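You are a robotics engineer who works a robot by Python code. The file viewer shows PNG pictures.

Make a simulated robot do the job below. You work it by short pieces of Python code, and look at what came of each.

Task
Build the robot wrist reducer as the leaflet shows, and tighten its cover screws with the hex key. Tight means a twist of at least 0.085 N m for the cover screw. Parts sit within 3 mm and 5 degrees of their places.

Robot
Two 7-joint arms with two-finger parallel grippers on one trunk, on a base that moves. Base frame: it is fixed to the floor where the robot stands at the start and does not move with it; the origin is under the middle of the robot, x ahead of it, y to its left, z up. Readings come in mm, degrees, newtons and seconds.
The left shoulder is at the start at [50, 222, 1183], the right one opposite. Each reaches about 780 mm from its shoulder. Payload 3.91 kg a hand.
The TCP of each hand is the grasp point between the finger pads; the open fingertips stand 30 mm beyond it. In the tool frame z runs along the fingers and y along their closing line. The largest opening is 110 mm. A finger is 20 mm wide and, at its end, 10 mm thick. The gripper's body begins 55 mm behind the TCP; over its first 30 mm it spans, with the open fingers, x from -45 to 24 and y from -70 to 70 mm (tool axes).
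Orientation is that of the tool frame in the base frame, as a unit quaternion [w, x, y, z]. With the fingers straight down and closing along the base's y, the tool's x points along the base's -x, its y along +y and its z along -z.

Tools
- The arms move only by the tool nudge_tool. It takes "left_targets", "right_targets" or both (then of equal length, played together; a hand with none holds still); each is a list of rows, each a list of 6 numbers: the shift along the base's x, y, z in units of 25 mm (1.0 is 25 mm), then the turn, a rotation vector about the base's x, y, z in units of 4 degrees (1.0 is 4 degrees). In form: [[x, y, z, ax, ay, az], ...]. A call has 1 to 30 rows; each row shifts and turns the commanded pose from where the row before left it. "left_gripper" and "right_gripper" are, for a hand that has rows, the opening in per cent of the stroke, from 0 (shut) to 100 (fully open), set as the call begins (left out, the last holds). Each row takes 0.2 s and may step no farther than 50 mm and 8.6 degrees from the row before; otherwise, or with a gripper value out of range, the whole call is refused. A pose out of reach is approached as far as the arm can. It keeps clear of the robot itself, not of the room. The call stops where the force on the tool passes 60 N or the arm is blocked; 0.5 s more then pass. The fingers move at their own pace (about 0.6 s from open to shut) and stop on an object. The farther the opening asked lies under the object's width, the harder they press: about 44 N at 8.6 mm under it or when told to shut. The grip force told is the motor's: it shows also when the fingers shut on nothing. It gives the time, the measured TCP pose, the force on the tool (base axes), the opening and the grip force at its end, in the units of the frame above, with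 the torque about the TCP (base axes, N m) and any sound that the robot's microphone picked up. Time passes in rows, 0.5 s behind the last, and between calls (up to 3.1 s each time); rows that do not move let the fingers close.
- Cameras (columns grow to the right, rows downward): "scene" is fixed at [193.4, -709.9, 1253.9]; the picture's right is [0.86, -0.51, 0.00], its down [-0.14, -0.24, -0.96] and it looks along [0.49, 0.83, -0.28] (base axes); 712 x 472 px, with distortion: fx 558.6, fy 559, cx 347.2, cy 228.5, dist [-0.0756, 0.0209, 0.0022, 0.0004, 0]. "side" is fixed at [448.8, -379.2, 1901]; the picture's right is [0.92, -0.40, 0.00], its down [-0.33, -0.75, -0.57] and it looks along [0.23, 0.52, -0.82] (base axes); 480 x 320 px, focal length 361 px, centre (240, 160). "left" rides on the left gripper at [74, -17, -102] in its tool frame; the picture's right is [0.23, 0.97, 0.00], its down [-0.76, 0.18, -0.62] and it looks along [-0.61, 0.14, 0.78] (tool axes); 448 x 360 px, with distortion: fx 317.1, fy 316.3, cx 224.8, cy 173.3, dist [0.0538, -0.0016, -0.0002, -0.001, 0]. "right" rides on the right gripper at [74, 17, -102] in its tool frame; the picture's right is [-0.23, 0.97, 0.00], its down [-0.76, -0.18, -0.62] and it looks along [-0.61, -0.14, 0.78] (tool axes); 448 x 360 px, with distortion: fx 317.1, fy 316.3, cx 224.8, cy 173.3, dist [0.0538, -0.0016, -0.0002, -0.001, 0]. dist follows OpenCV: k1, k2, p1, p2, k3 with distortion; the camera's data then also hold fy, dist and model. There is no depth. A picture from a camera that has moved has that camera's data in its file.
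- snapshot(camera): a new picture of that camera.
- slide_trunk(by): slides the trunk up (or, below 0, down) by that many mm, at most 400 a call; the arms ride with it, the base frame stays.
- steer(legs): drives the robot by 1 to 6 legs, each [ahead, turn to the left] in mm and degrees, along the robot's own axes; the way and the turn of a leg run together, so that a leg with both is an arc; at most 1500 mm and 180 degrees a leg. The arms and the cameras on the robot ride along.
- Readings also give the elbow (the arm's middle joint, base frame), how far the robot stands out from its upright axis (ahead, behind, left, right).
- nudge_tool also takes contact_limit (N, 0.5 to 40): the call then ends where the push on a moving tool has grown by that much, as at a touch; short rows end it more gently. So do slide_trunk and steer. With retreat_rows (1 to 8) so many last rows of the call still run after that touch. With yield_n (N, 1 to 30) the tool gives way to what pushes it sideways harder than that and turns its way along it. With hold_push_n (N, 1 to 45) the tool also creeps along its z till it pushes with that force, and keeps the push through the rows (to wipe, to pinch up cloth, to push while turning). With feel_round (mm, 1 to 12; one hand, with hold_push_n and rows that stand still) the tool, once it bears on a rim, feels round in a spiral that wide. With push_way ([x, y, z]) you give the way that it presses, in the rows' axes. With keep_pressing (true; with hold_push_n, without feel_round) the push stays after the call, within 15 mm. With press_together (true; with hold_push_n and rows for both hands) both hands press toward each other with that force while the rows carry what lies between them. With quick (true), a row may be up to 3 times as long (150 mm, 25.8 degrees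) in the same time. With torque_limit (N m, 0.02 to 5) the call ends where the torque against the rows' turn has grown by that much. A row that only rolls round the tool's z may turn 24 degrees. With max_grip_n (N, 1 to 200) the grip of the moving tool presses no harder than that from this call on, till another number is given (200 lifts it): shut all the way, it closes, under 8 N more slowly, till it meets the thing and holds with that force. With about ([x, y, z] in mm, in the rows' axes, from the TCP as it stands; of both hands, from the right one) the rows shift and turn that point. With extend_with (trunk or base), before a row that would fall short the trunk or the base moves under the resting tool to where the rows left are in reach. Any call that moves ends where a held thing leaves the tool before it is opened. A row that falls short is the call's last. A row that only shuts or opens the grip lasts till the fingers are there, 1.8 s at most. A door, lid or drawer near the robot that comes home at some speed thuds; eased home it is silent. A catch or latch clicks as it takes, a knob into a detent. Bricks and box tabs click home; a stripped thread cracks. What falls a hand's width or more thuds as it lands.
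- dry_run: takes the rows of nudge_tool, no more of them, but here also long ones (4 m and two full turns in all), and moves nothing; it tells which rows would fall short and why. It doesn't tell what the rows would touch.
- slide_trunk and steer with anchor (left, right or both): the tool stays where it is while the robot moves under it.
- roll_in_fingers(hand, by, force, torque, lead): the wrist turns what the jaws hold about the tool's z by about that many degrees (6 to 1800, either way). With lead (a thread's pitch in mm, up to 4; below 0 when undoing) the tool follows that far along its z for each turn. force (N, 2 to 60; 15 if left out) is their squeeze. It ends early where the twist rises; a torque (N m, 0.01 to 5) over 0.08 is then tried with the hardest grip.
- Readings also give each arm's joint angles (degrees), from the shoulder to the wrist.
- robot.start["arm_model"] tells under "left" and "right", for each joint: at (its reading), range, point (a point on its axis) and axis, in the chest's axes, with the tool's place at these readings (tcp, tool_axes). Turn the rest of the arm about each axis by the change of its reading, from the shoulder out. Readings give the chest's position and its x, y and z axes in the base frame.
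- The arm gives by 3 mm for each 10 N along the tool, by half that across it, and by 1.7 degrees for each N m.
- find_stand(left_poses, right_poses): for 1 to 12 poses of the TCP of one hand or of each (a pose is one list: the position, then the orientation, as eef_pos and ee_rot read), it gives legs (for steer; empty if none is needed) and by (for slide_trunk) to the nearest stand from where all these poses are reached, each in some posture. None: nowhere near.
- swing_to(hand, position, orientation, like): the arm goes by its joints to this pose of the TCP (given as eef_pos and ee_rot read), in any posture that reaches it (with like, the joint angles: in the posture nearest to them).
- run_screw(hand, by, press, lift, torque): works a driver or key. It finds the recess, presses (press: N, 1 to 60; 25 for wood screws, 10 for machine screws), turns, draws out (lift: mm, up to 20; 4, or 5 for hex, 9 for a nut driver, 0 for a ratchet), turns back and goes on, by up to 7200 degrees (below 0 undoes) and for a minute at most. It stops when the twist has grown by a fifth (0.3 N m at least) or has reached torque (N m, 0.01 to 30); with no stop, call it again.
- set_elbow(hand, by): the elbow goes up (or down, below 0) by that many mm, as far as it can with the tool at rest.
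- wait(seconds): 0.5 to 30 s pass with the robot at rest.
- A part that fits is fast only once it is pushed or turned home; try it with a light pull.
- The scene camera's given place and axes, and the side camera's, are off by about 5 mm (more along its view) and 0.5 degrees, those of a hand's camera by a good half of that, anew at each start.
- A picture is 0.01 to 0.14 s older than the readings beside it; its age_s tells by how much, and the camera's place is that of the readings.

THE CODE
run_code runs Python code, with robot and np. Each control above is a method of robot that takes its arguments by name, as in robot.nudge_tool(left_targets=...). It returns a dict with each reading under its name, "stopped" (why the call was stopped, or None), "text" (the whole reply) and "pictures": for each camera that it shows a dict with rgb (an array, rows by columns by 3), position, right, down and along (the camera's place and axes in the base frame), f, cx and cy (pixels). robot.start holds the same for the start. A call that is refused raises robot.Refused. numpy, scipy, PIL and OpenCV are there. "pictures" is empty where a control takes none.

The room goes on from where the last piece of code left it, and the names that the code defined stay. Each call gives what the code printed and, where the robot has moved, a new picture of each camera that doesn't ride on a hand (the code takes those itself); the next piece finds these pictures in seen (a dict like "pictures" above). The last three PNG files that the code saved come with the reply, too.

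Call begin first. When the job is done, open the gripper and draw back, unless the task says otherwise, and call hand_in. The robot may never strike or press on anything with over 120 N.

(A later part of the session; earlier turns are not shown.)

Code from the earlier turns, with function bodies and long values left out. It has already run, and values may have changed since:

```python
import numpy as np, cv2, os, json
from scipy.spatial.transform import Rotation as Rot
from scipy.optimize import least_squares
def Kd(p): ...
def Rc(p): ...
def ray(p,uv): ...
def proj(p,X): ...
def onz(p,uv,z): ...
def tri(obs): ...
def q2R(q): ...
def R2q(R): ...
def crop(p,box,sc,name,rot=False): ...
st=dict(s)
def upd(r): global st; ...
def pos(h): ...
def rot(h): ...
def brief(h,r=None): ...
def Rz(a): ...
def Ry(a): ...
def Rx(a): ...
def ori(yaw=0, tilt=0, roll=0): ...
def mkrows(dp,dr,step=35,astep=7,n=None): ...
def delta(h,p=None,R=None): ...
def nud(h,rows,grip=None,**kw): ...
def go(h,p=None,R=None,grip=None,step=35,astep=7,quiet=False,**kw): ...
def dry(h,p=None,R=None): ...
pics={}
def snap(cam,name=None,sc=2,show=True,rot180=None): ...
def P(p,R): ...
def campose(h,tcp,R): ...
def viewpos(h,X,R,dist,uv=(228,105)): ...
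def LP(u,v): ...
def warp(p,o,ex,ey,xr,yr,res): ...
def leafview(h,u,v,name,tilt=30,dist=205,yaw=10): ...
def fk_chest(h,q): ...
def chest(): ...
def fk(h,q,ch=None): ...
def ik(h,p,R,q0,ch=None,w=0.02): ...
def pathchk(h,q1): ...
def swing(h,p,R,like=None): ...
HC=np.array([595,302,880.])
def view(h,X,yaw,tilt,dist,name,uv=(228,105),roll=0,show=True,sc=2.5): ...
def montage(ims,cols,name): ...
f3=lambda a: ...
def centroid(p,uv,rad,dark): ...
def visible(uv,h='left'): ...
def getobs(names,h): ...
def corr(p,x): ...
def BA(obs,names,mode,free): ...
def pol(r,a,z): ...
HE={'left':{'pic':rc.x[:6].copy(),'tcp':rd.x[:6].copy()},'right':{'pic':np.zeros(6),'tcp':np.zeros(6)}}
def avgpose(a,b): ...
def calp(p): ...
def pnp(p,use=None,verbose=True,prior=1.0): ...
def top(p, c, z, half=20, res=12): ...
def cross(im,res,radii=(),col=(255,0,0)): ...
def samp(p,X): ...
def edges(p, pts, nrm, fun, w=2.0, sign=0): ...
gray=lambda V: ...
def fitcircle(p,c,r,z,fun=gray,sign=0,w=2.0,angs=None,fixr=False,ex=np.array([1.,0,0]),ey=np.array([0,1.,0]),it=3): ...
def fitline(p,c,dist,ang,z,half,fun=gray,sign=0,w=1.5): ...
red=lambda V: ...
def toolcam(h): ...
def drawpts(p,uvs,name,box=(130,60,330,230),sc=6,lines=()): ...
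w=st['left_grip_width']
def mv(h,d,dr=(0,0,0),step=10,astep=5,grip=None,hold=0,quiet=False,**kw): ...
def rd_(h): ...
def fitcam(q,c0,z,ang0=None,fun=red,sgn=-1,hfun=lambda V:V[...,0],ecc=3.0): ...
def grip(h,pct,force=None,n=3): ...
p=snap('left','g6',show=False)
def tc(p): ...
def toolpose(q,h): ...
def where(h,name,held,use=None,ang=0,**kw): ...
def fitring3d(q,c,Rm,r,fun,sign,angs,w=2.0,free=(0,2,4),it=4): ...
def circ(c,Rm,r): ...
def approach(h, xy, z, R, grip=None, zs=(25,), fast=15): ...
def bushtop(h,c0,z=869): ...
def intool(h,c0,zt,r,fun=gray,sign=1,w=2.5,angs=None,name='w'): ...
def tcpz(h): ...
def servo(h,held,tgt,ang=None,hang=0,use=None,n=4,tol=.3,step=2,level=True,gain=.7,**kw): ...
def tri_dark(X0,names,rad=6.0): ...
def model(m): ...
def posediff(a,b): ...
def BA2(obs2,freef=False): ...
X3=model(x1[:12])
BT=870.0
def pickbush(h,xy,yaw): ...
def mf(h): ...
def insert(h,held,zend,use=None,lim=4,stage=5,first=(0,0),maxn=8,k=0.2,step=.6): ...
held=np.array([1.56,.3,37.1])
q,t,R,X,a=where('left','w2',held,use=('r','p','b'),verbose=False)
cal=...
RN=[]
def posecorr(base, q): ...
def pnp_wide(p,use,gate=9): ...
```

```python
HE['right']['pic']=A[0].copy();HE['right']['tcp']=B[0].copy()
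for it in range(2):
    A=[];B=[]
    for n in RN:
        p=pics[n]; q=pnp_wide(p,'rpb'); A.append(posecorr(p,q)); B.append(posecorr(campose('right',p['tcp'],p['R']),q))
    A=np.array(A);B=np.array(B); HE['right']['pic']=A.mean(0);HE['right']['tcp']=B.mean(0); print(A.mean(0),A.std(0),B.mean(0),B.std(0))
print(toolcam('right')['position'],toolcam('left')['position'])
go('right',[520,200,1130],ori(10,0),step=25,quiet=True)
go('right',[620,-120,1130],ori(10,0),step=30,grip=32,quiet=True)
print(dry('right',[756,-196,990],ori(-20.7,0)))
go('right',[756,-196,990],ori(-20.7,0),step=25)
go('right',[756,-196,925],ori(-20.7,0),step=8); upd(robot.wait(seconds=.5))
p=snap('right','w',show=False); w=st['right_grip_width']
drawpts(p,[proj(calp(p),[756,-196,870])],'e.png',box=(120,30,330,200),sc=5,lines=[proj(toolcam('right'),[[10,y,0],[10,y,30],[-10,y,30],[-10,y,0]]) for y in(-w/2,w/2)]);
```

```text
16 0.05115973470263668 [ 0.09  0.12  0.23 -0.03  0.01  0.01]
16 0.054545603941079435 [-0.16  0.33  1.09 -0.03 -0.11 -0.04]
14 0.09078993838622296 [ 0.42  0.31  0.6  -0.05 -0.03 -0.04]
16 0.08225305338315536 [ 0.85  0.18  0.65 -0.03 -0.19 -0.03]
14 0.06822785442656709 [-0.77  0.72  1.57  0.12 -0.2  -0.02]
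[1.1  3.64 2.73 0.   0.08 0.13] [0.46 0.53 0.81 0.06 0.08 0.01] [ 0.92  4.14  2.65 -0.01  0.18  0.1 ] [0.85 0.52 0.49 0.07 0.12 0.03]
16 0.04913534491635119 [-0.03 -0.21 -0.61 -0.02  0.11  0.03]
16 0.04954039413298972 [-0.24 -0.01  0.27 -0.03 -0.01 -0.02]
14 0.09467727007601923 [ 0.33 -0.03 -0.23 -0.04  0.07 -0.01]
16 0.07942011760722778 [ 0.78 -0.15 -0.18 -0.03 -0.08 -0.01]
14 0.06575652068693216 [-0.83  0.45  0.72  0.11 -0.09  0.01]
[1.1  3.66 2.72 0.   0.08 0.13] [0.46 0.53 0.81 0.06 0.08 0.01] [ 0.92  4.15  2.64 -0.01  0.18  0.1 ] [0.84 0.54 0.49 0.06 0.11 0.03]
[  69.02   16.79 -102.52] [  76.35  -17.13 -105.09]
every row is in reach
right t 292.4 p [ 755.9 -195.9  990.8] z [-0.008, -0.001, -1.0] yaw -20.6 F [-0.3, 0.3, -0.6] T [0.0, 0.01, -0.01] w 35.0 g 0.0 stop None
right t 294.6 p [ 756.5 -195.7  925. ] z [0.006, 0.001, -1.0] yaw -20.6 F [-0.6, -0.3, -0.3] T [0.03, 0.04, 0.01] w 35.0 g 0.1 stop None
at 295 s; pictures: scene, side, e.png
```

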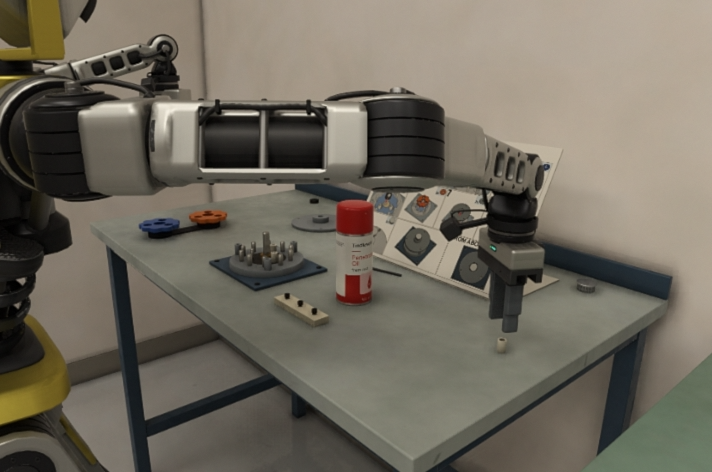

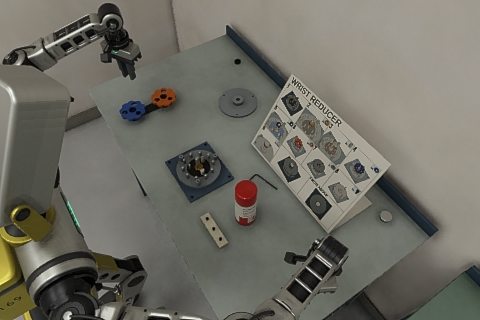

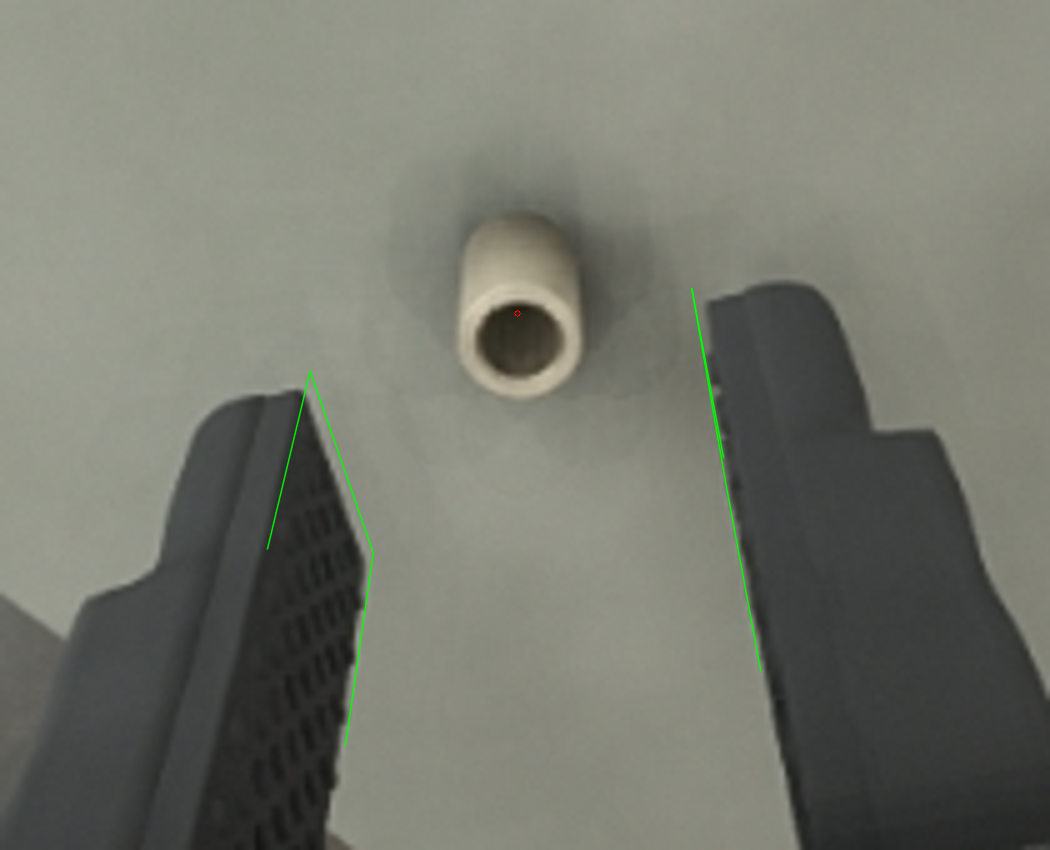

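```python
xy=onz(calp(p),(120+520/5-.4,30+340/5-.4),870); print(xy)
def pickbush(h,xy,yaw,name):
    go(h,[xy[0],xy[1],909],ori(yaw,0),step=2,astep=1,contact_limit=3)
    c,t=bushtop(h,xy,BT)
    if np.linalg.norm(c-np.array(xy[:2]))>4: print('unexpected'); return None
    r=mv(h,np.r_[c-t[:2],889-t[2]],step=1.2,contact_limit=2.5,hold=2)
    if r['stopped']: return None
    zt=tcpz(h)-BT; ci=intool(h,(0,0),zt,4.4)
    for k in range(2):
        if abs(ci[1])>.8:
            mv(h,rot(h)@np.array([0,ci[1]*.8,0]),step=.5,hold=2); ci=intool(h,ci*[1,0.5],zt,4.4)
    zt=.5*zt+.5*(tcpz(h)-BT); c0=intool(h,ci,zt,4.4)
    grip(h,0,7,n=10); grip(h,0,18,n=3)
    ims=[]
    for k in range(2):
        if k: mv(h,(0,0,20),step=3)
        T=tc(snap(h,'w',show=False)); ci,rr,e=fitcircle(T,(c0[0],0),4.45,zt,gray,1,w=1.0,angs=np.arange(-100,101,4),fixr=True); print(ci,e)
        ims.append(drawpts(pics['w'],[],None,box=(170,85,280,180),sc=6,lines=[proj(T,circ(np.r_[ci,zt+dz],np.eye(3),6.6)) for dz in(0,20)]))
    montage(ims,2,name)
    return np.array([ci[0],ci[1],zt+20])
held=pickbush('right',xy,-20.7,'f.png'); print(held)
```

```text
[ 758.68 -197.44  870.  ]
right t 297.2 p [ 759.6 -198.8  909.1] z [-0.006, -0.001, -1.0] yaw -20.6 F [0.0, -0.4, -0.5] T [-0.02, 0.01, 0.02] w 35.0 g 0.0 stop None
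bush [ 758.97 -198.11] 4.405337590535026 0.07795526349709458 tcp [ 759.74 -198.33  909.19]
right t 301.7 p [ 758.  -197.3  887.7] z [-0.006, -0.001, -1.0] yaw -20.6 F [0.4, -0.6, -0.4] T [0.0, 0.03, 0.01] w 35.0 g 0.1 stop None
in tool [0.34 0.63] r 4.37 e 0.04 zt 17.5
in tool [0.33 0.63] r 4.37 e 0.05 zt 17.5
right t 305.5 p [ 758.  -197.2  887.7] z [-0.006, -0.001, -1.0] yaw -20.6 F [0.1, 0.0, -1.5] T [0.02, 0.02, 0.03] w 12.4 g 7.2 stop None
right t 306.2 p [ 758.  -197.2  887.7] z [-0.006, -0.001, -1.0] yaw -20.6 F [-0.3, 0.0, -0.1] T [-0.02, 0.04, 0.0] w 12.1 g 16.4 stop None
[0.1  0.04] 0.14342148808051292
right t 307.9 p [ 759.6 -197.8  906.9] z [-0.005, -0.003, -1.0] yaw -20.6 F [-0.5, -0.3, 0.5] T [0.0, 0.0, -0.03] w 12.1 g 16.1 stop None
[ 0.18 -0.2 ] 0.1436457211294755
[ 0.18 -0.2  37.47]
at 308 s; pictures: scene, side, f.png
```

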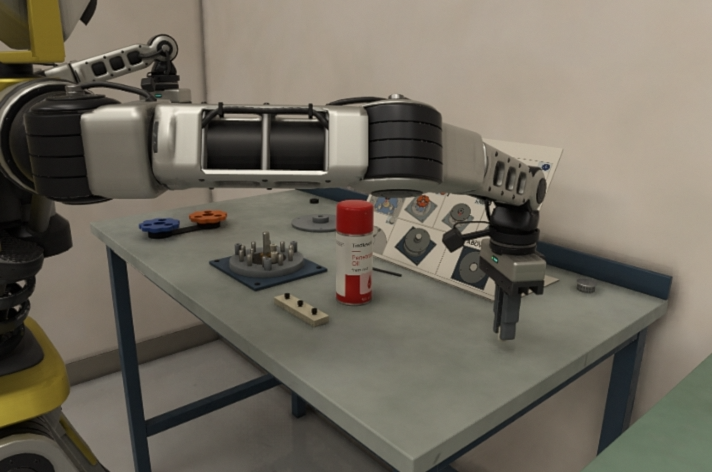

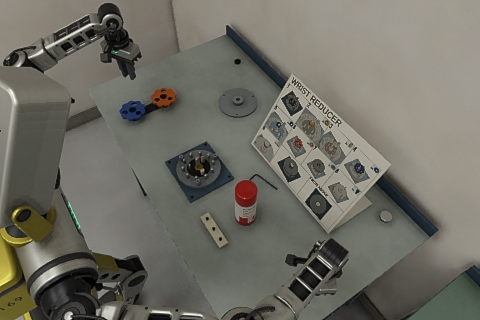

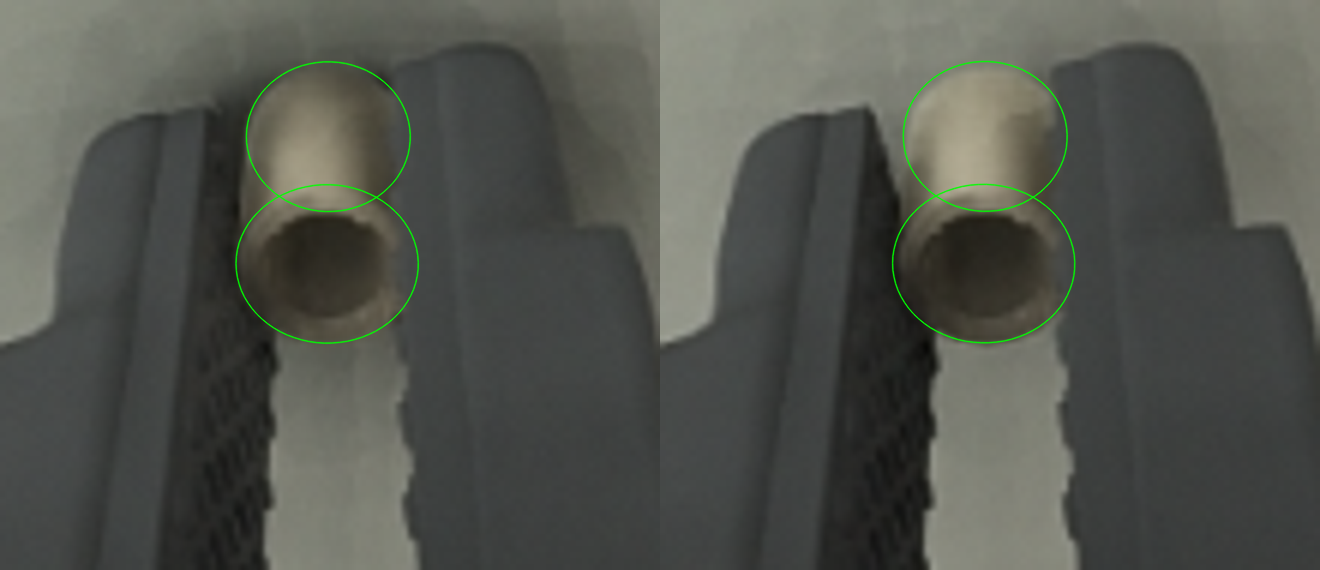

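```python
held=np.array([0.25+0.3,-0.15,37.5])
go('right',[740,-190,1130],None,step=20,quiet=True)
go('right',[580,-100,1130],None,step=25,quiet=True)
r=upd(robot.steer(legs=[[0,11]])); print(st['robot x, y, heading'],r['stopped'])
tg=X3['oA']; R_=ori(-15,0)
go('right',[540,150,1130],R_,step=25,quiet=True)
print(dry('right',[tg[0],tg[1],1000],R_),dry('right',[tg[0],tg[1],912],R_))
go('right',[tg[0]-10,tg[1],1100],R_,step=25)
go('right',[tg[0],tg[1],990],R_,step=15); print(st['right_joint angles'],st['right_elbow'])
```

```text
[142.1, 67.8, 21.4] None
every row is in reach every row is in reach
right t 318.0 p [ 558.   311.1 1097.9] z [-0.002, -0.002, -1.0] yaw -14.8 F [-0.1, -0.3, 0.9] T [-0.01, 0.01, 0.0] w 12.1 g 16.5 stop None
right t 320.1 p [566.6 309.4 991.1] z [0.006, -0.001, -1.0] yaw -15.2 F [0.3, -0.5, -0.5] T [-0.01, -0.03, 0.0] w 12.1 g 16.3 stop None
[101.6, -4.5, -107.9, 63.9, -71.4, 78.7, -78.5] [528.9, 26.7, 1230.7]
at 320 s; pictures: scene, side
```

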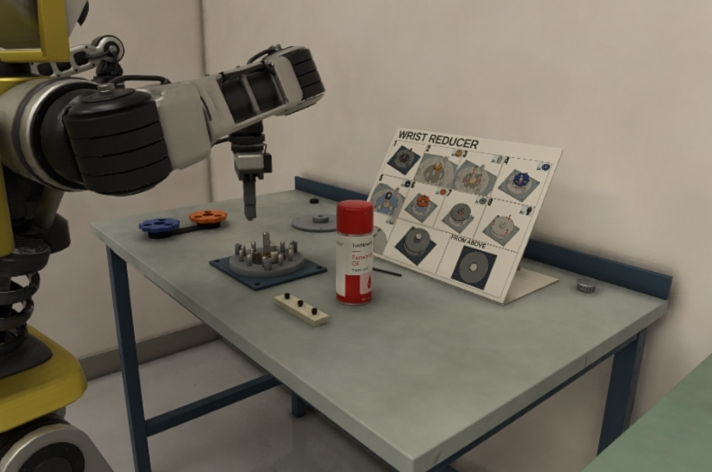

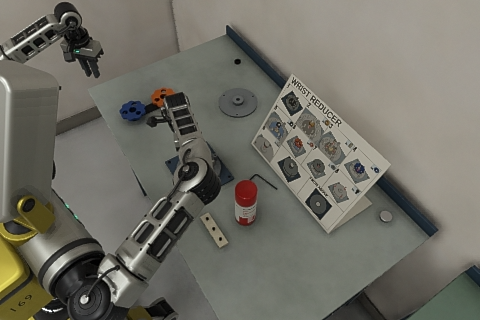

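```python
go('right',[tg[0]+.5,tg[1],950],ori(-18,0),step=3,contact_limit=3)
q,t,R,X,a=servo('right',held,[tg[0],tg[1],897.5],use=('r','p','b'))
T=tc(pics['w'])
drawpts(q,[o[2] for o in q['ob']],'g.png',box=(80,0,380,220),sc=4,lines=[proj(q,circ([tg[0],tg[1],875],np.eye(3),4))]);
```

```text
right t 323.2 p [566.3 311.  950.1] z [0.008, -0.001, -1.0] yaw -17.6 F [0.9, -0.3, 0.4] T [0.0, 0.03, -0.01] w 12.1 g 16.3 stop None
tcp [567.   310.96 950.53] read [566.3 311.  950.1] held [566.73 310.83 913.03] tilt [ 0.45 -0.24] dir 162.34
tcp [567.25 309.09 935.59] read [567.8 309.6 936.3] held [566.41 309.29 898.1 ] tilt [-0.42  0.26] dir 162.07
tcp [567.07 310.21 935.49] read [567.4 309.5 934.7] held [566.54 310.26 897.99] tilt [0.05 0.03] dir 162.08
tcp [567.14 310.19 935.44] read [567.4 309.4 934.7] held [566.6  310.23 897.94] tilt [0.04 0.03] dir 162.07
tcp [568.07 309.73 934.3 ] read [567.4 309.5 934. ] held [567.6  309.73 896.8 ] tilt [ 0.16 -0.03] dir 162.07
n pts 10 err [ 0.7  -0.56 -0.7 ]
at 328 s; pictures: scene, side, g.png
```

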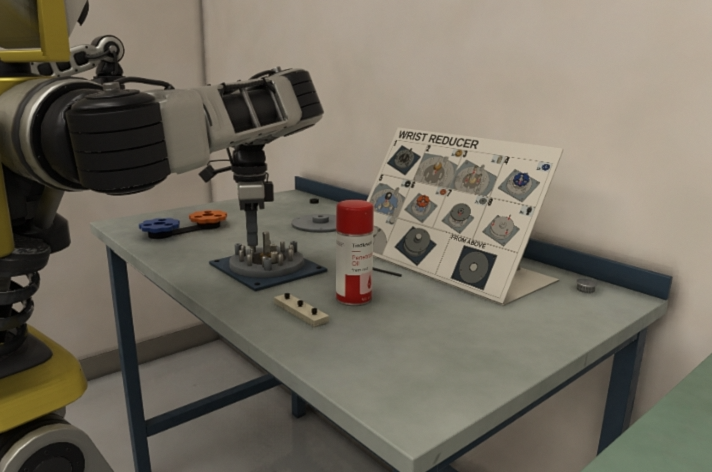

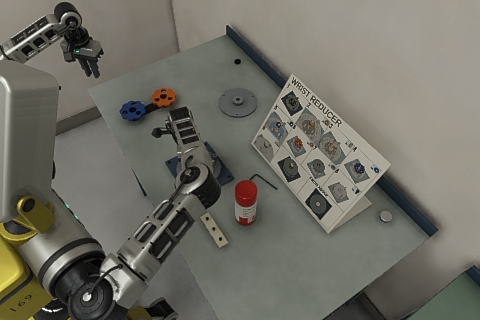

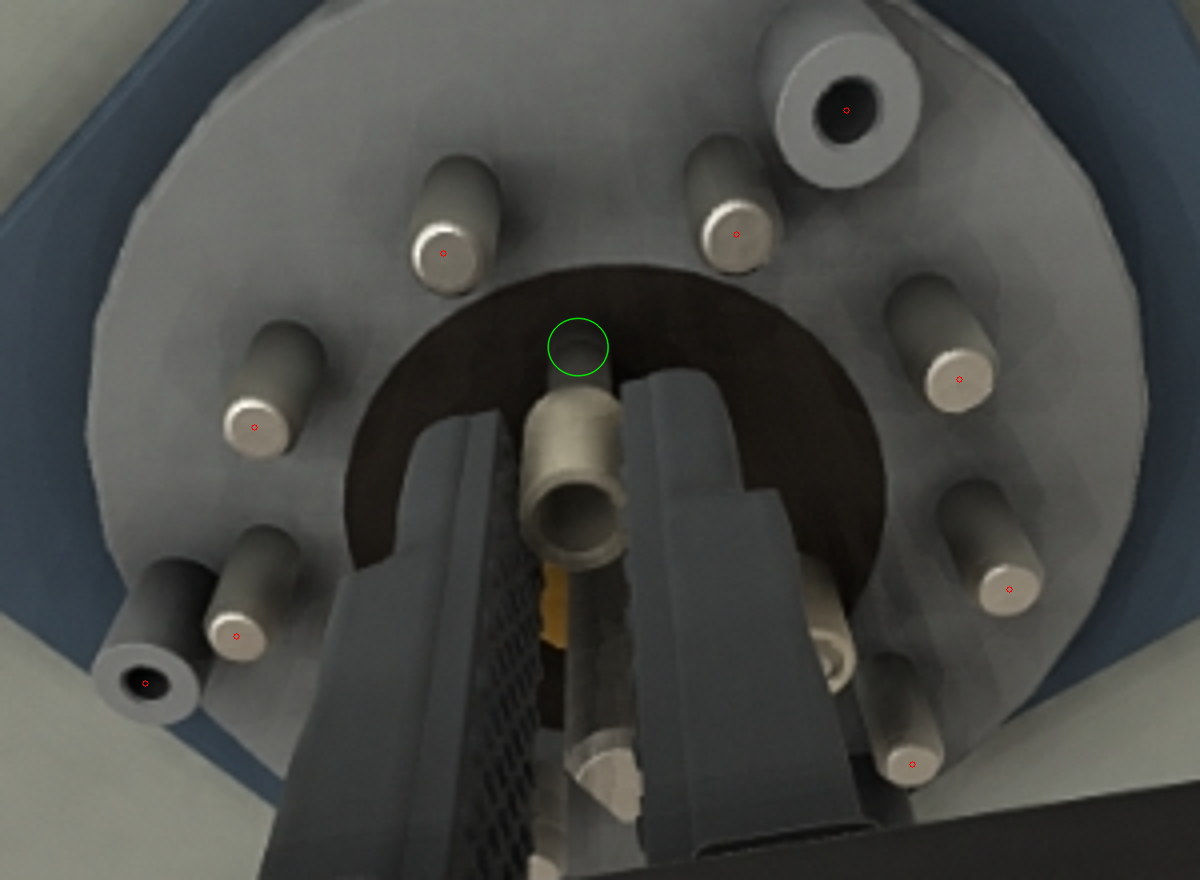

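```python
q,t,R,X=insert('right',held,878,use=('r','p','b'),first=(-.45,.4))
drawpts(q,[],'h.png',box=(170,75,280,170),sc=6);
```

```text
tcp [568.05 309.74 934.31] read [567.4 309.5 934. ] held [567.59 309.74 896.81] tilt [ 0.17 -0.04] dir 162.07
tcp [566.79 309.82 929.32] read [567.1 309.7 928.9] held [566.25 309.85 891.83] tilt [0.05 0.  ] dir 162.05
   F [-0.28  0.23  0.17] 
tcp [567.64 309.58 926.4 ] read [568.  309.9 926.5] held [567.24 309.65 888.9 ] tilt [0.26 0.06] dir 162.01
   F [ 2.28  0.9  -1.08] stopped
tcp [567.95 309.8  921.27] read [568.2 310.4 920.9] held [567.28 309.76 883.78] tilt [-0.15 -0.1 ] dir 161.95
   F [ 0.33 -0.09  0.18] 
tcp [567.95 309.79 915.36] read [567.9 310.5 914.8] held [567.41 309.91 877.87] tilt [0.03 0.14] dir 162.04
   F [0.01 0.05 0.2 ]
at 338 s; pictures: scene, side, h.png
```

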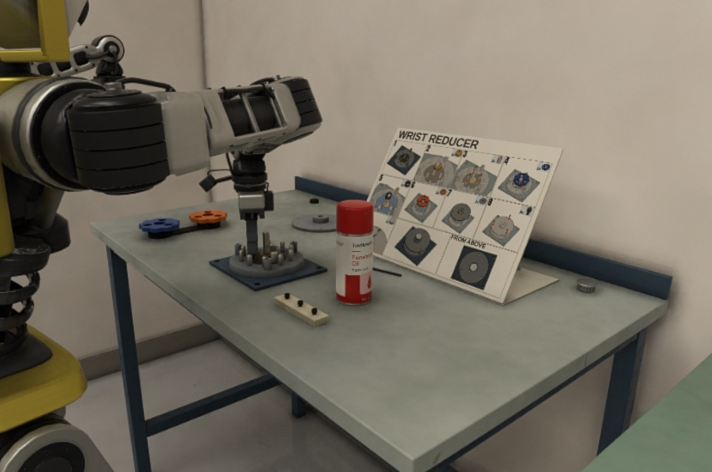

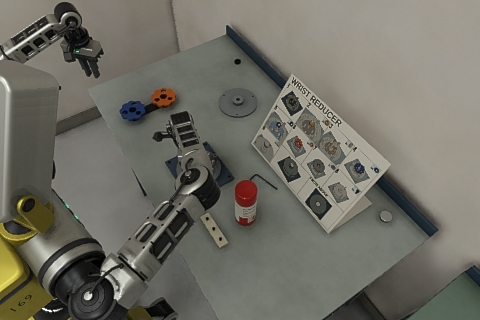

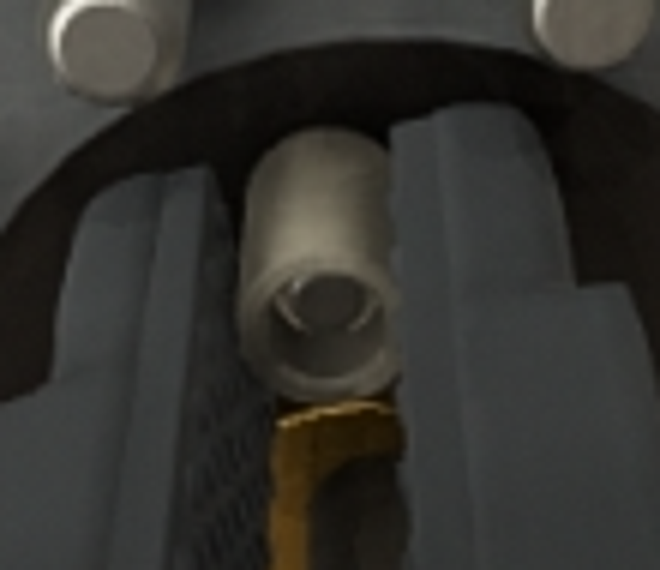

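```python
grip('right',17,n=4)
mv('right',(0,0,24),step=2,quiet=True)
mv('right',(0,0,70),step=15,quiet=True,grip=60)
view('right',HC,0,0,240,'v3',show=False); q=pnp(pics['v3'],'rpb')
drawpts(q,[],'i.png',box=(110,10,350,200),sc=4,lines=[proj(q,circ(X3[k],np.eye(3),6.6)) for k in('oA','oB','oC')])
go('right',[540,200,1150],ori(10,0),step=25,quiet=True)
go('right',[520,-150,1180],ori(10,0),step=30)
grip('left',100)
view('left',(453,637,884),40,-15,230,'d0',show=False)
view('left',(453,637,884),40,10,230,'d1',show=False)
view('left',(453,637,884),100,0,230,'d2',show=False)
montage([cross(top(calp(pics[n]),(453,637),884,65,4),4,(14,48)) for n in ('d0','d1','d2')],3,'j.png')
crop(pics['d1'],(0,0,448,260),3,'k.png')
```

```text
right t 339.4 p [567.9 310.5 914.8] z [0.0, 0.002, -1.0] yaw -17.9 F [-0.2, 0.3, 0.4] T [0.02, 0.0, -0.01] w 19.1 g 0.1 stop None
right t 344.5 p [565.2 306.7 992.8] z [0.002, 0.0, -1.0] yaw -0.0 F [-0.5, -0.5, -0.4] T [0.0, 0.01, 0.02] w 65.8 g 0.0 stop None
v3 cam in tool [  72.63   17.15 -104.55] [100.6, -3.4, -105.8, 65.0, -73.3, 80.0, -92.9]
pnp n 15 med 0.10 corr [ 0.27  0.22  0.22 -0.11  0.13  0.1 ] dworld [ 0.37  0.2  -0.04]
right t 350.1 p [ 518.1 -151.4 1179.4] z [-0.001, -0.006, -1.0] yaw 10.3 F [-0.2, -0.4, 0.0] T [-0.02, -0.03, -0.01] w 65.8 g 0.1 stop None
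left t 351.2 p [ 371.7  655.4 1099.5] z [-0.002, -0.001, -1.0] yaw 51.3 F [0.7, 0.7, -0.6] T [-0.03, 0.01, 0.01] w 110.0 g 0.0 stop None
left t 352.8 p [460.2 631.1 991.8] z [-0.193, -0.17, -0.966] yaw 40.2 F [0.4, 0.0, -0.5] T [-0.02, 0.03, -0.02] w 110.0 g 0.0 stop None
d0 cam in tool [  74.76  -17.   -104.31] [90.6, 49.8, -92.6, 57.0, -81.8, 102.0, -153.8]
left t 354.6 p [427.1 601.4 981.2] z [0.131, 0.118, -0.984] yaw 40.2 F [-0.5, 0.5, 0.7] T [-0.03, 0.02, 0.02] w 110.0 g 0.1 stop None
d1 cam in tool [  73.71  -15.72 -103.33] [89.7, 71.5, -92.0, 99.7, -98.0, 81.3, -132.5]
left t 357.3 p [465.1 613.7 988.5] z [-0.0, 0.003, -1.0] yaw 100.3 F [-0.4, -0.1, 0.5] T [0.04, 0.0, -0.01] w 110.0 g 0.0 stop None
d2 cam in tool [  71.63  -16.03 -104.66] [88.2, 59.3, -88.6, 79.3, -90.9, 89.7, -81.5]
at 358 s; pictures: scene, side, i.png, j.png, k.png
```

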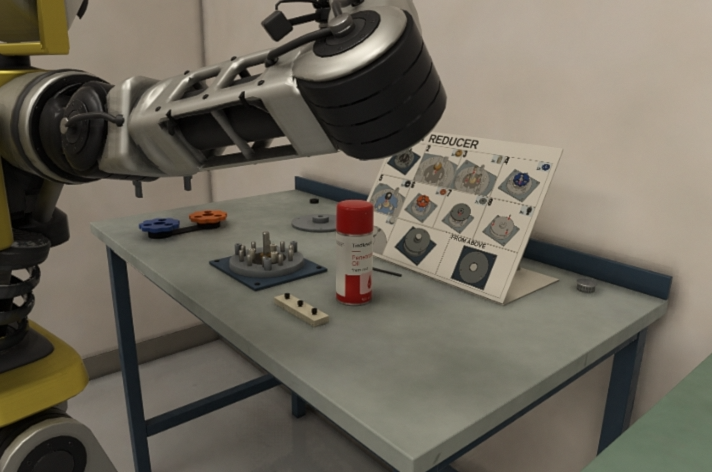

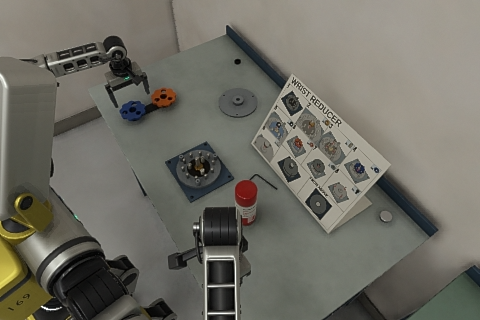

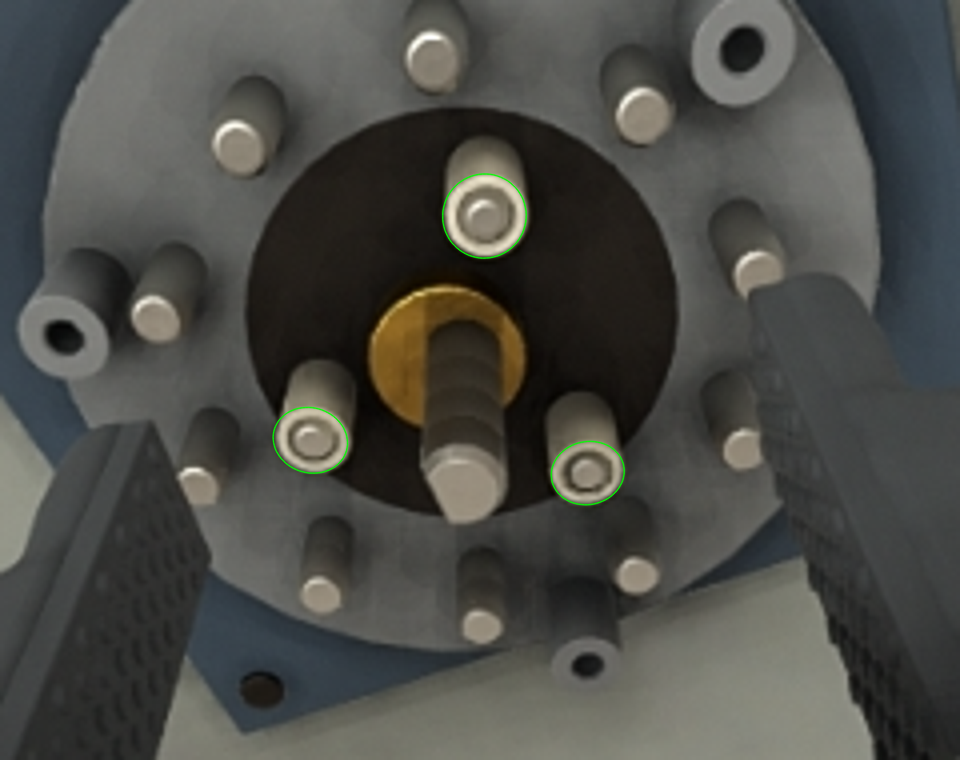

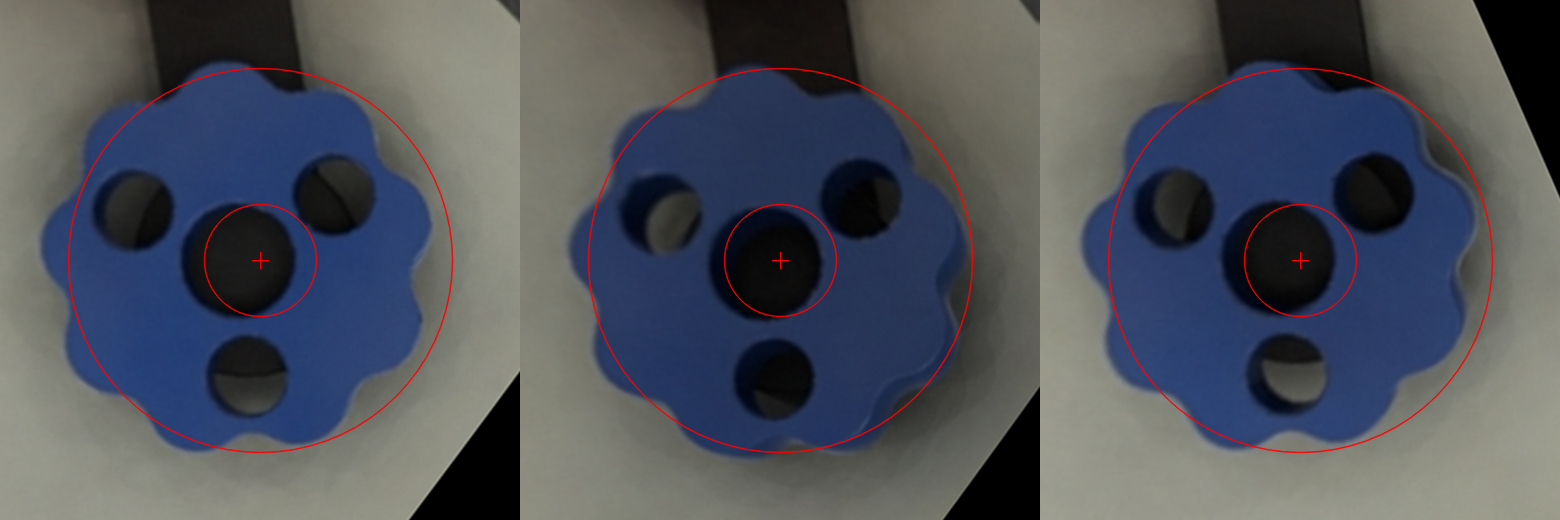

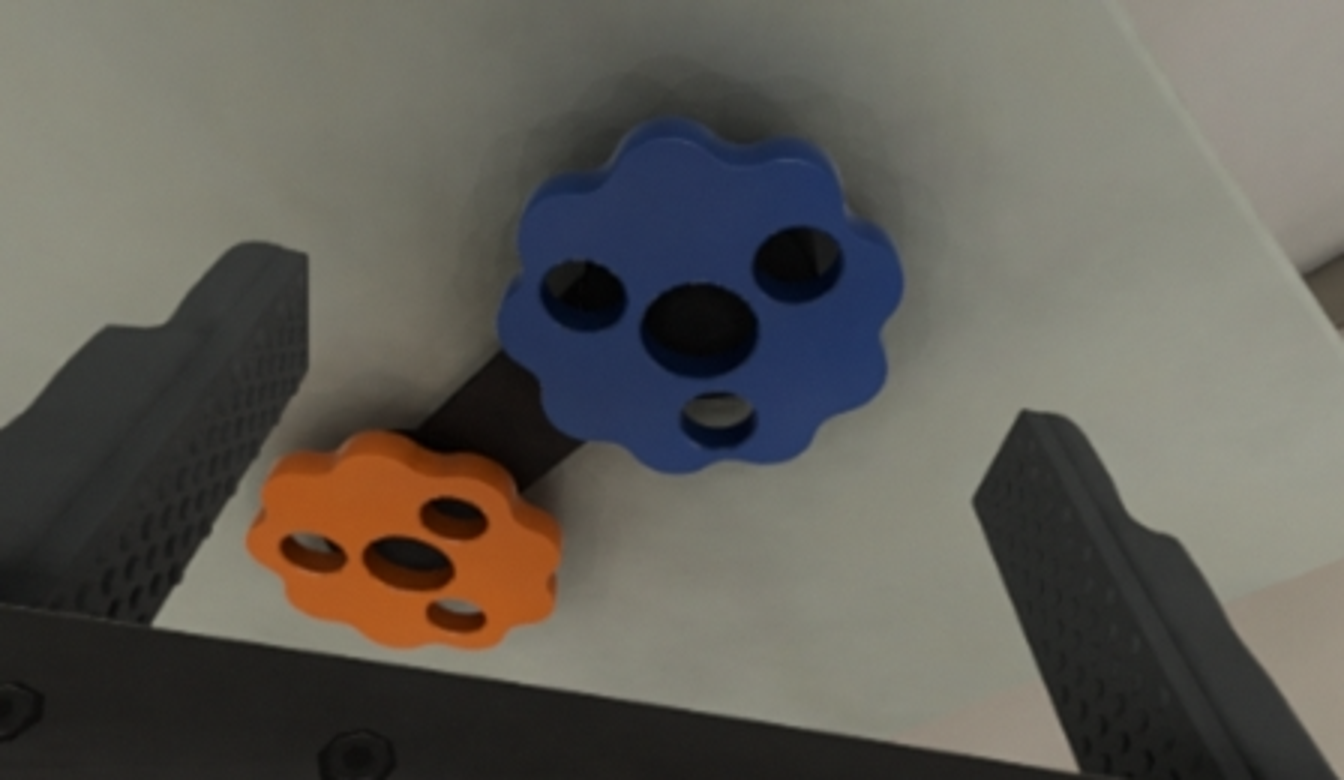

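```python
blue=lambda V:V[...,2]-V[...,0]*.9
bluech=lambda V:V[...,2]
def ecyc(n=720,Rr=52,rp=5.0,e=3.0):
    t=np.linspace(0,2*np.pi,n,endpoint=False)
    x=Rr*np.cos(t)-e*np.cos(10*t); y=Rr*np.sin(t)-e*np.sin(10*t)
    dx=-Rr*np.sin(t)+10*e*np.sin(10*t); dy=Rr*np.cos(t)-10*e*np.cos(10*t); L=np.hypot(dx,dy); nx,ny=dy/L,-dx/L
    return np.c_[x-rp*nx,y-rp*ny],np.c_[nx,ny]   # valley on +x
def discfeat(holeoff,rp=5.2,rh=10.0,rc_=14.25):
    Pp,N=ecyc(270,rp=rp); pts=[Pp];nr=[N];ty=[np.zeros(len(Pp))]
    A=np.radians(np.arange(0,360,8)); u=np.c_[np.cos(A),np.sin(A)]
    pts.append(rc_*u);nr.append(-u);ty.append(np.ones(len(u)))
    for k in range(3):
        a=np.radians(holeoff+120*k); pts.append(29*np.array([np.cos(a),np.sin(a)])+rh*u);nr.append(-u);ty.append(np.ones(len(u))*2)
    return np.vstack(pts),np.vstack(nr),np.concatenate(ty)
def fitdisc(q,c,Rm,holeoff,fun,free=(0,1,5),up=1,w0=3.0,mask=None,verbose=True):
    # Rm: disc frame (x toward a valley); only edges whose side wall faces away from the camera are used
    F,N,ty=discfeat(holeoff); c=np.array(c,float); Rm=np.array(Rm,float); off=np.zeros(3)
    for it in range(5):
        X=c+np.c_[F+N*off[ty.astype(int)][:,None],0*ty]@Rm.T; n=np.c_[N,0*ty]@Rm.T
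        v=X-q['position']; v/=np.linalg.norm(v,axis=1)[:,None]; uv=proj(q,X)
        m=((v*n).sum(1)>-0.02)&(uv[:,0]>3)&(uv[:,0]<444)&(uv[:,1]>3)&(uv[:,1]<190+(uv[:,0] if q.get('cam','left')=='left' else 447-uv[:,0])*.14)
        if mask is not None: m&=mask(X)
        d,sg=edges(q,X[m],n[m],fun,w0 if it<2 else 1.0,-1); ok=sg>np.median(sg)*.35
        V=ray(q,proj(q,X[m]+d[:,None]*n[m]))[ok]; F_,N_,t_=F[m][ok],N[m][ok],ty[m][ok].astype(int)
        def un(x):
            y=np.zeros(6);y[list(free)]=x[:len(free)]; return c+y[:3],Rot.from_rotvec(np.radians(y[3:])).as_matrix()@Rm
        def f(x):
            c2,R2=un(x); nn=R2[:,2]; t=((c2-q['position'])@nn)/(V@nn); E=((q['position']+V*t[:,None]-c2)@R2)[:,:2]
            return np.r_[((E-F_)*N_).sum(1)-x[-3:][t_],x[-3:]*(.3 if it>1 else 5)]
        o=least_squares(f,np.r_[np.zeros(len(free)),off],loss='cauchy',f_scale=.2); c,Rm=un(o.x); off=o.x[-3:]
    ang=np.degrees(np.arctan2(Rm[1,0],Rm[0,0]))
    if verbose: print('disc',c,'ang %.2f'%ang,'n',np.degrees(Rm[:2,2]),'off',off,'med %.2f'%np.median(abs(o.fun)),len(V))
    return c,Rm,ang
def disclines(q,c,Rm,holeoff):
    F,N,ty=discfeat(holeoff); X=c+np.c_[F,0*ty]@Rm.T; return [proj(q,X[:270])]+[proj(q,X[270+45*k:315+45*k]) for k in range(4)]
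ob=[]
for n,c0 in (('d0',(453,642.5)),('d1',(452,640.7)),('d2',(453.6,642.3))):
    q=calp(pics[n]); c,Rm,a=fitdisc(q,np.r_[c0,884],Rz(184.7),0,blue); ob.append((q,proj(q,c)))
Xd,e=tri(ob); print(Xd,e); ims=[]
for n in('d0','d1','d2'):
    q=calp(pics[n]); c,Rm,a=fitdisc(q,Xd,Rz(184.7),0,blue); ims.append(drawpts(q,[],None,box=(140,20,320,180),sc=3,lines=disclines(q,c,Rm,0)+disclines(q,c-[0,0,9],Rm,0)[:1]))
montage(ims,3,'l.png')
```

```text
disc [453.16 642.71 884.  ] ang -175.62 n [0. 0.] off [-0.39 -0.03 -0.19] med 0.19 299
disc [452.3  640.81 884.  ] ang -175.89 n [0. 0.] off [-0.64  0.09 -0.08] med 0.22 252
disc [453.51 642.63 884.  ] ang -175.75 n [0. 0.] off [-0.58  0.08  0.01] med 0.23 261
[453.32 643.07 881.7 ] [array([-0.1, -0.2]), array([0.7, 0.8]), array([ 0. , -0.9])]
disc [453.34 643.21 881.7 ] ang -175.66 n [0. 0.] off [ 0.07 -0.13 -0.01] med 0.19 299
disc [453.44 642.15 881.7 ] ang -175.72 n [0. 0.] off [-0.13 -0.03 -0.19] med 0.25 252
disc [453.05 643.71 881.7 ] ang -175.65 n [0. 0.] off [-0.11 -0.05  0.03] med 0.22 261
at 358 s; pictures: l.png
```

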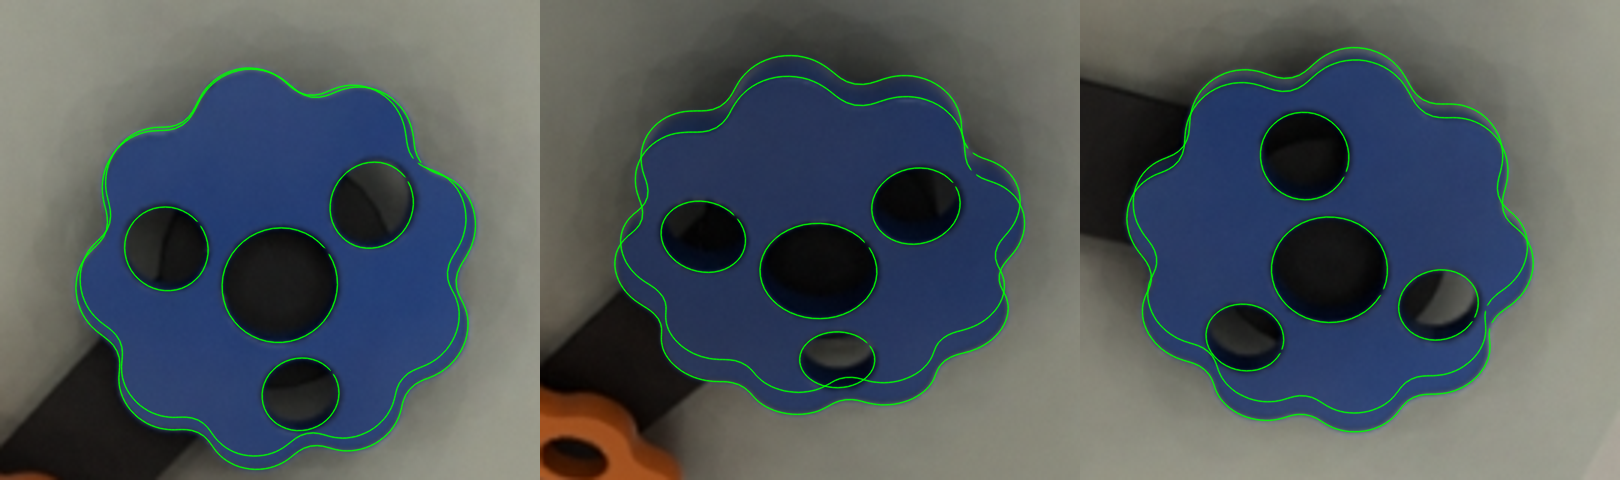

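```python
DT=881.6; yaw=54.33
def discworld(h,c0,a0,hoff,fun):
    p=snap(h,'w',show=False); q=calp(p); t,R=toolpose(q,h)
    w=st[h+'_grip_width']/2
    c,Rm,a=fitdisc(q,c0,Rz(a0),hoff,fun,mask=lambda X:abs(((X-t)@R)[:,1])<min(w-8,42)); ci=(c-t)@R; print('tcp',t,'disc in tool',ci,'rel ang',(a-np.degrees(np.arctan2(-R[0,1],R[1,1]))-90+10)%20-10)
    return c,a,t,R,ci
go('left',[453.3,643.1,960],ori(yaw,0),step=10)
go('left',[453.3,643.1,921],ori(yaw,0),step=2.5,contact_limit=3)
c,a,t,R,ci=discworld('left',[453.3,643.1,DT],184.33,0,blue)
r=mv('left',np.r_[c[:2]-t[:2],907.3-t[2]],step=.8,contact_limit=2.5,hold=2)
c,a,t,R,ci=discworld('left',[453.3,643.1,DT],184.33,0,blue)
q=calp(pics['w']); drawpts(q,[],'m.png',box=(40,0,420,260),sc=3,lines=disclines(q,c,Rz(a),0));
```

```text
left t 359.6 p [453.1 645.  959.1] z [0.002, 0.001, -1.0] yaw 54.0 F [0.8, 0.0, 0.2] T [-0.01, 0.01, -0.04] w 110.0 g 0.1 stop None
left t 363.3 p [453.1 644.  922.4] z [0.0, 0.0, -1.0] yaw 54.7 F [-0.4, -1.3, -0.1] T [0.0, -0.02, 0.03] w 110.0 g 0.1 stop None
disc [454.16 643.36 881.6 ] ang -175.64 n [0. 0.] off [ 0.16 -0.09 -0.2 ] med 0.21 201
tcp [453.11 643.44 921.48] disc in tool [-0.58 -0.89 39.88] rel ang -0.3310359676057715
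left t 367.4 p [455.3 642.4 906.7] z [0.0, 0.0, -1.0] yaw 54.7 F [0.1, -0.6, -0.9] T [0.0, 0.03, 0.02] w 110.0 g 0.2 stop None
disc [453.96 643.47 881.6 ] ang -175.61 n [0. 0.] off [ 0.2  -0.15 -0.09] med 0.18 212
tcp [454.78 643.53 907.19] disc in tool [ 0.5   0.63 25.59] rel ang -0.3062852591722276
at 367 s; pictures: scene, side, m.png
```

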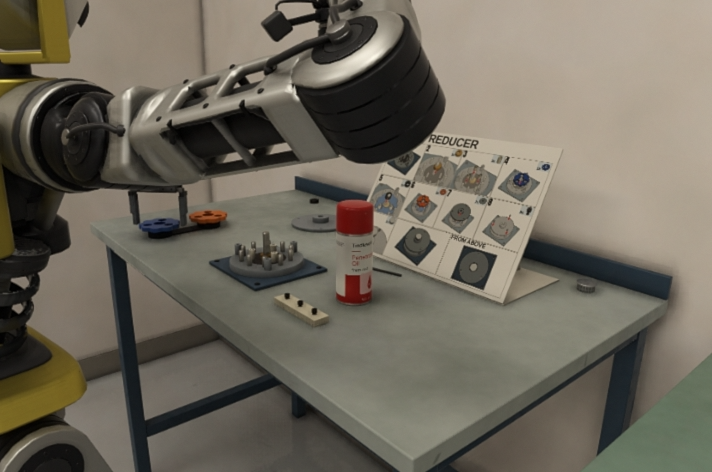

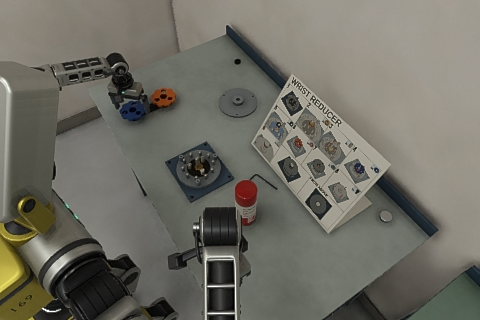

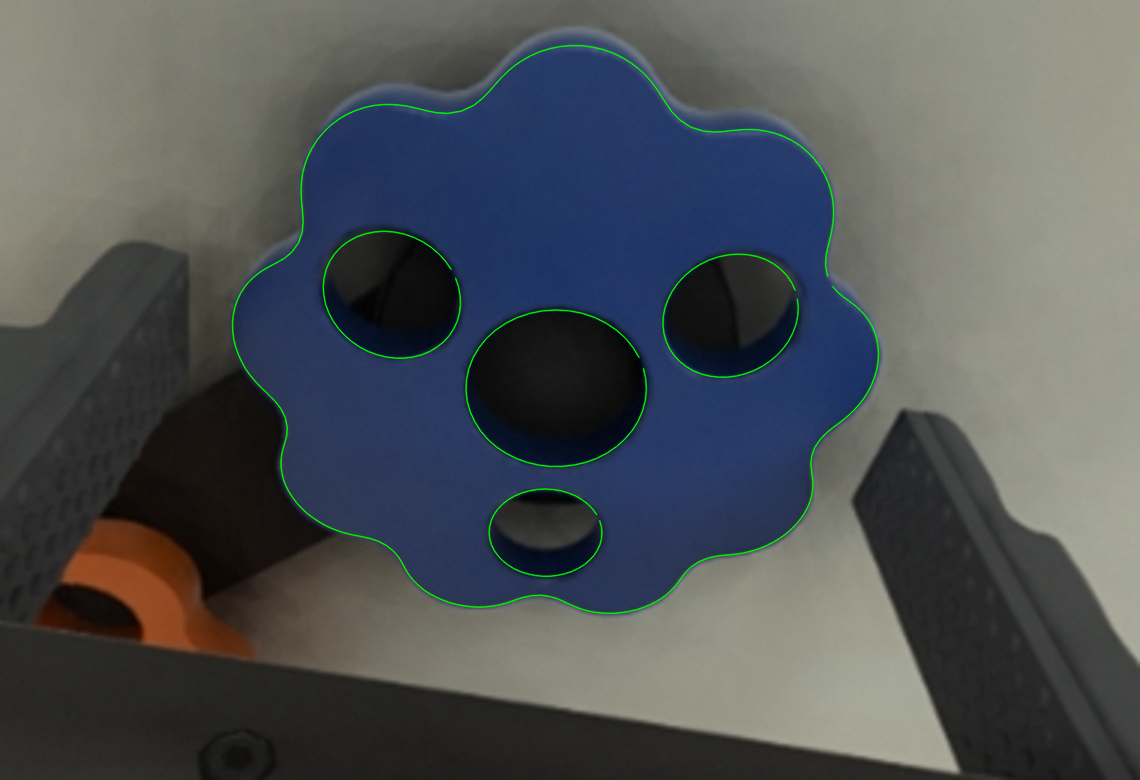

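```python
grip('left',0,7,n=8); grip('left',0,35,n=4)
def disctool(h,c0,a0,hoff,fun,free=(0,1,5),name='w',Rm0=None):
    p=snap(h,name,show=False); T=tc(p); T['cam']=h
    c,Rm,a=fitdisc(T,c0,Rz(a0) if Rm0 is None else Rm0,hoff,fun,free=free,mask=lambda X:abs(X[:,1])<42); return c,Rm,a,T
zt=tcpz('left')-DT; print(zt)
c,Rm,a,T=disctool('left',[.5,1.3,25.6],50.3,0,blue)
c_,Rm_,a_,T=disctool('left',c,a,0,blue,free=(0,1,2,3,4,5))
mv('left',(0,0,12),step=1.5,hold=3)
c_,Rm_,a_,T=disctool('left',c,a,0,blue,free=(0,1,2,3,4,5))
c,Rm,a,T=disctool('left',c,a,0,blue)
drawpts(T,[],'n.png',box=(40,0,420,260),sc=3,lines=disclines(T,c,Rm,0)); print(mf('left'))
```

```text
left t 370.2 p [455.3 642.4 906.7] z [0.0, 0.0, -1.0] yaw 54.7 F [1.5, 0.1, -0.4] T [-0.01, -0.01, -0.02] w 96.2 g 6.3 stop None
left t 371.1 p [455.3 642.4 906.7] z [0.0, 0.0, -1.0] yaw 54.7 F [0.2, 0.6, -0.7] T [0.01, -0.01, 0.0] w 96.0 g 34.0 stop None
25.585734050789938
disc [ 0.44  1.19 25.6 ] ang 50.39 n [0. 0.] off [ 0.22 -0.19 -0.26] med 0.18 212
disc [ 1.74  0.96 23.41] ang 50.43 n [-0.16 -0.4 ] off [-0.49  0.04 -0.21] med 0.15 212
left t 373.4 p [453.9 643.  920.2] z [-0.002, -0.001, -1.0] yaw 54.7 F [-0.2, -0.2, -4.4] T [0.03, 0.03, -0.01] w 96.0 g 33.8 stop None
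disc [ 1.7   0.96 23.56] ang 50.45 n [-0.1  -0.54] off [-0.49  0.05 -0.17] med 0.16 213
disc [ 0.54  1.19 25.6 ] ang 50.30 n [0. 0.] off [ 0.2  -0.11 -0.22] med 0.19 212
[ 0.25 -0.39 -3.98]
at 373 s; pictures: scene, side, n.png
```

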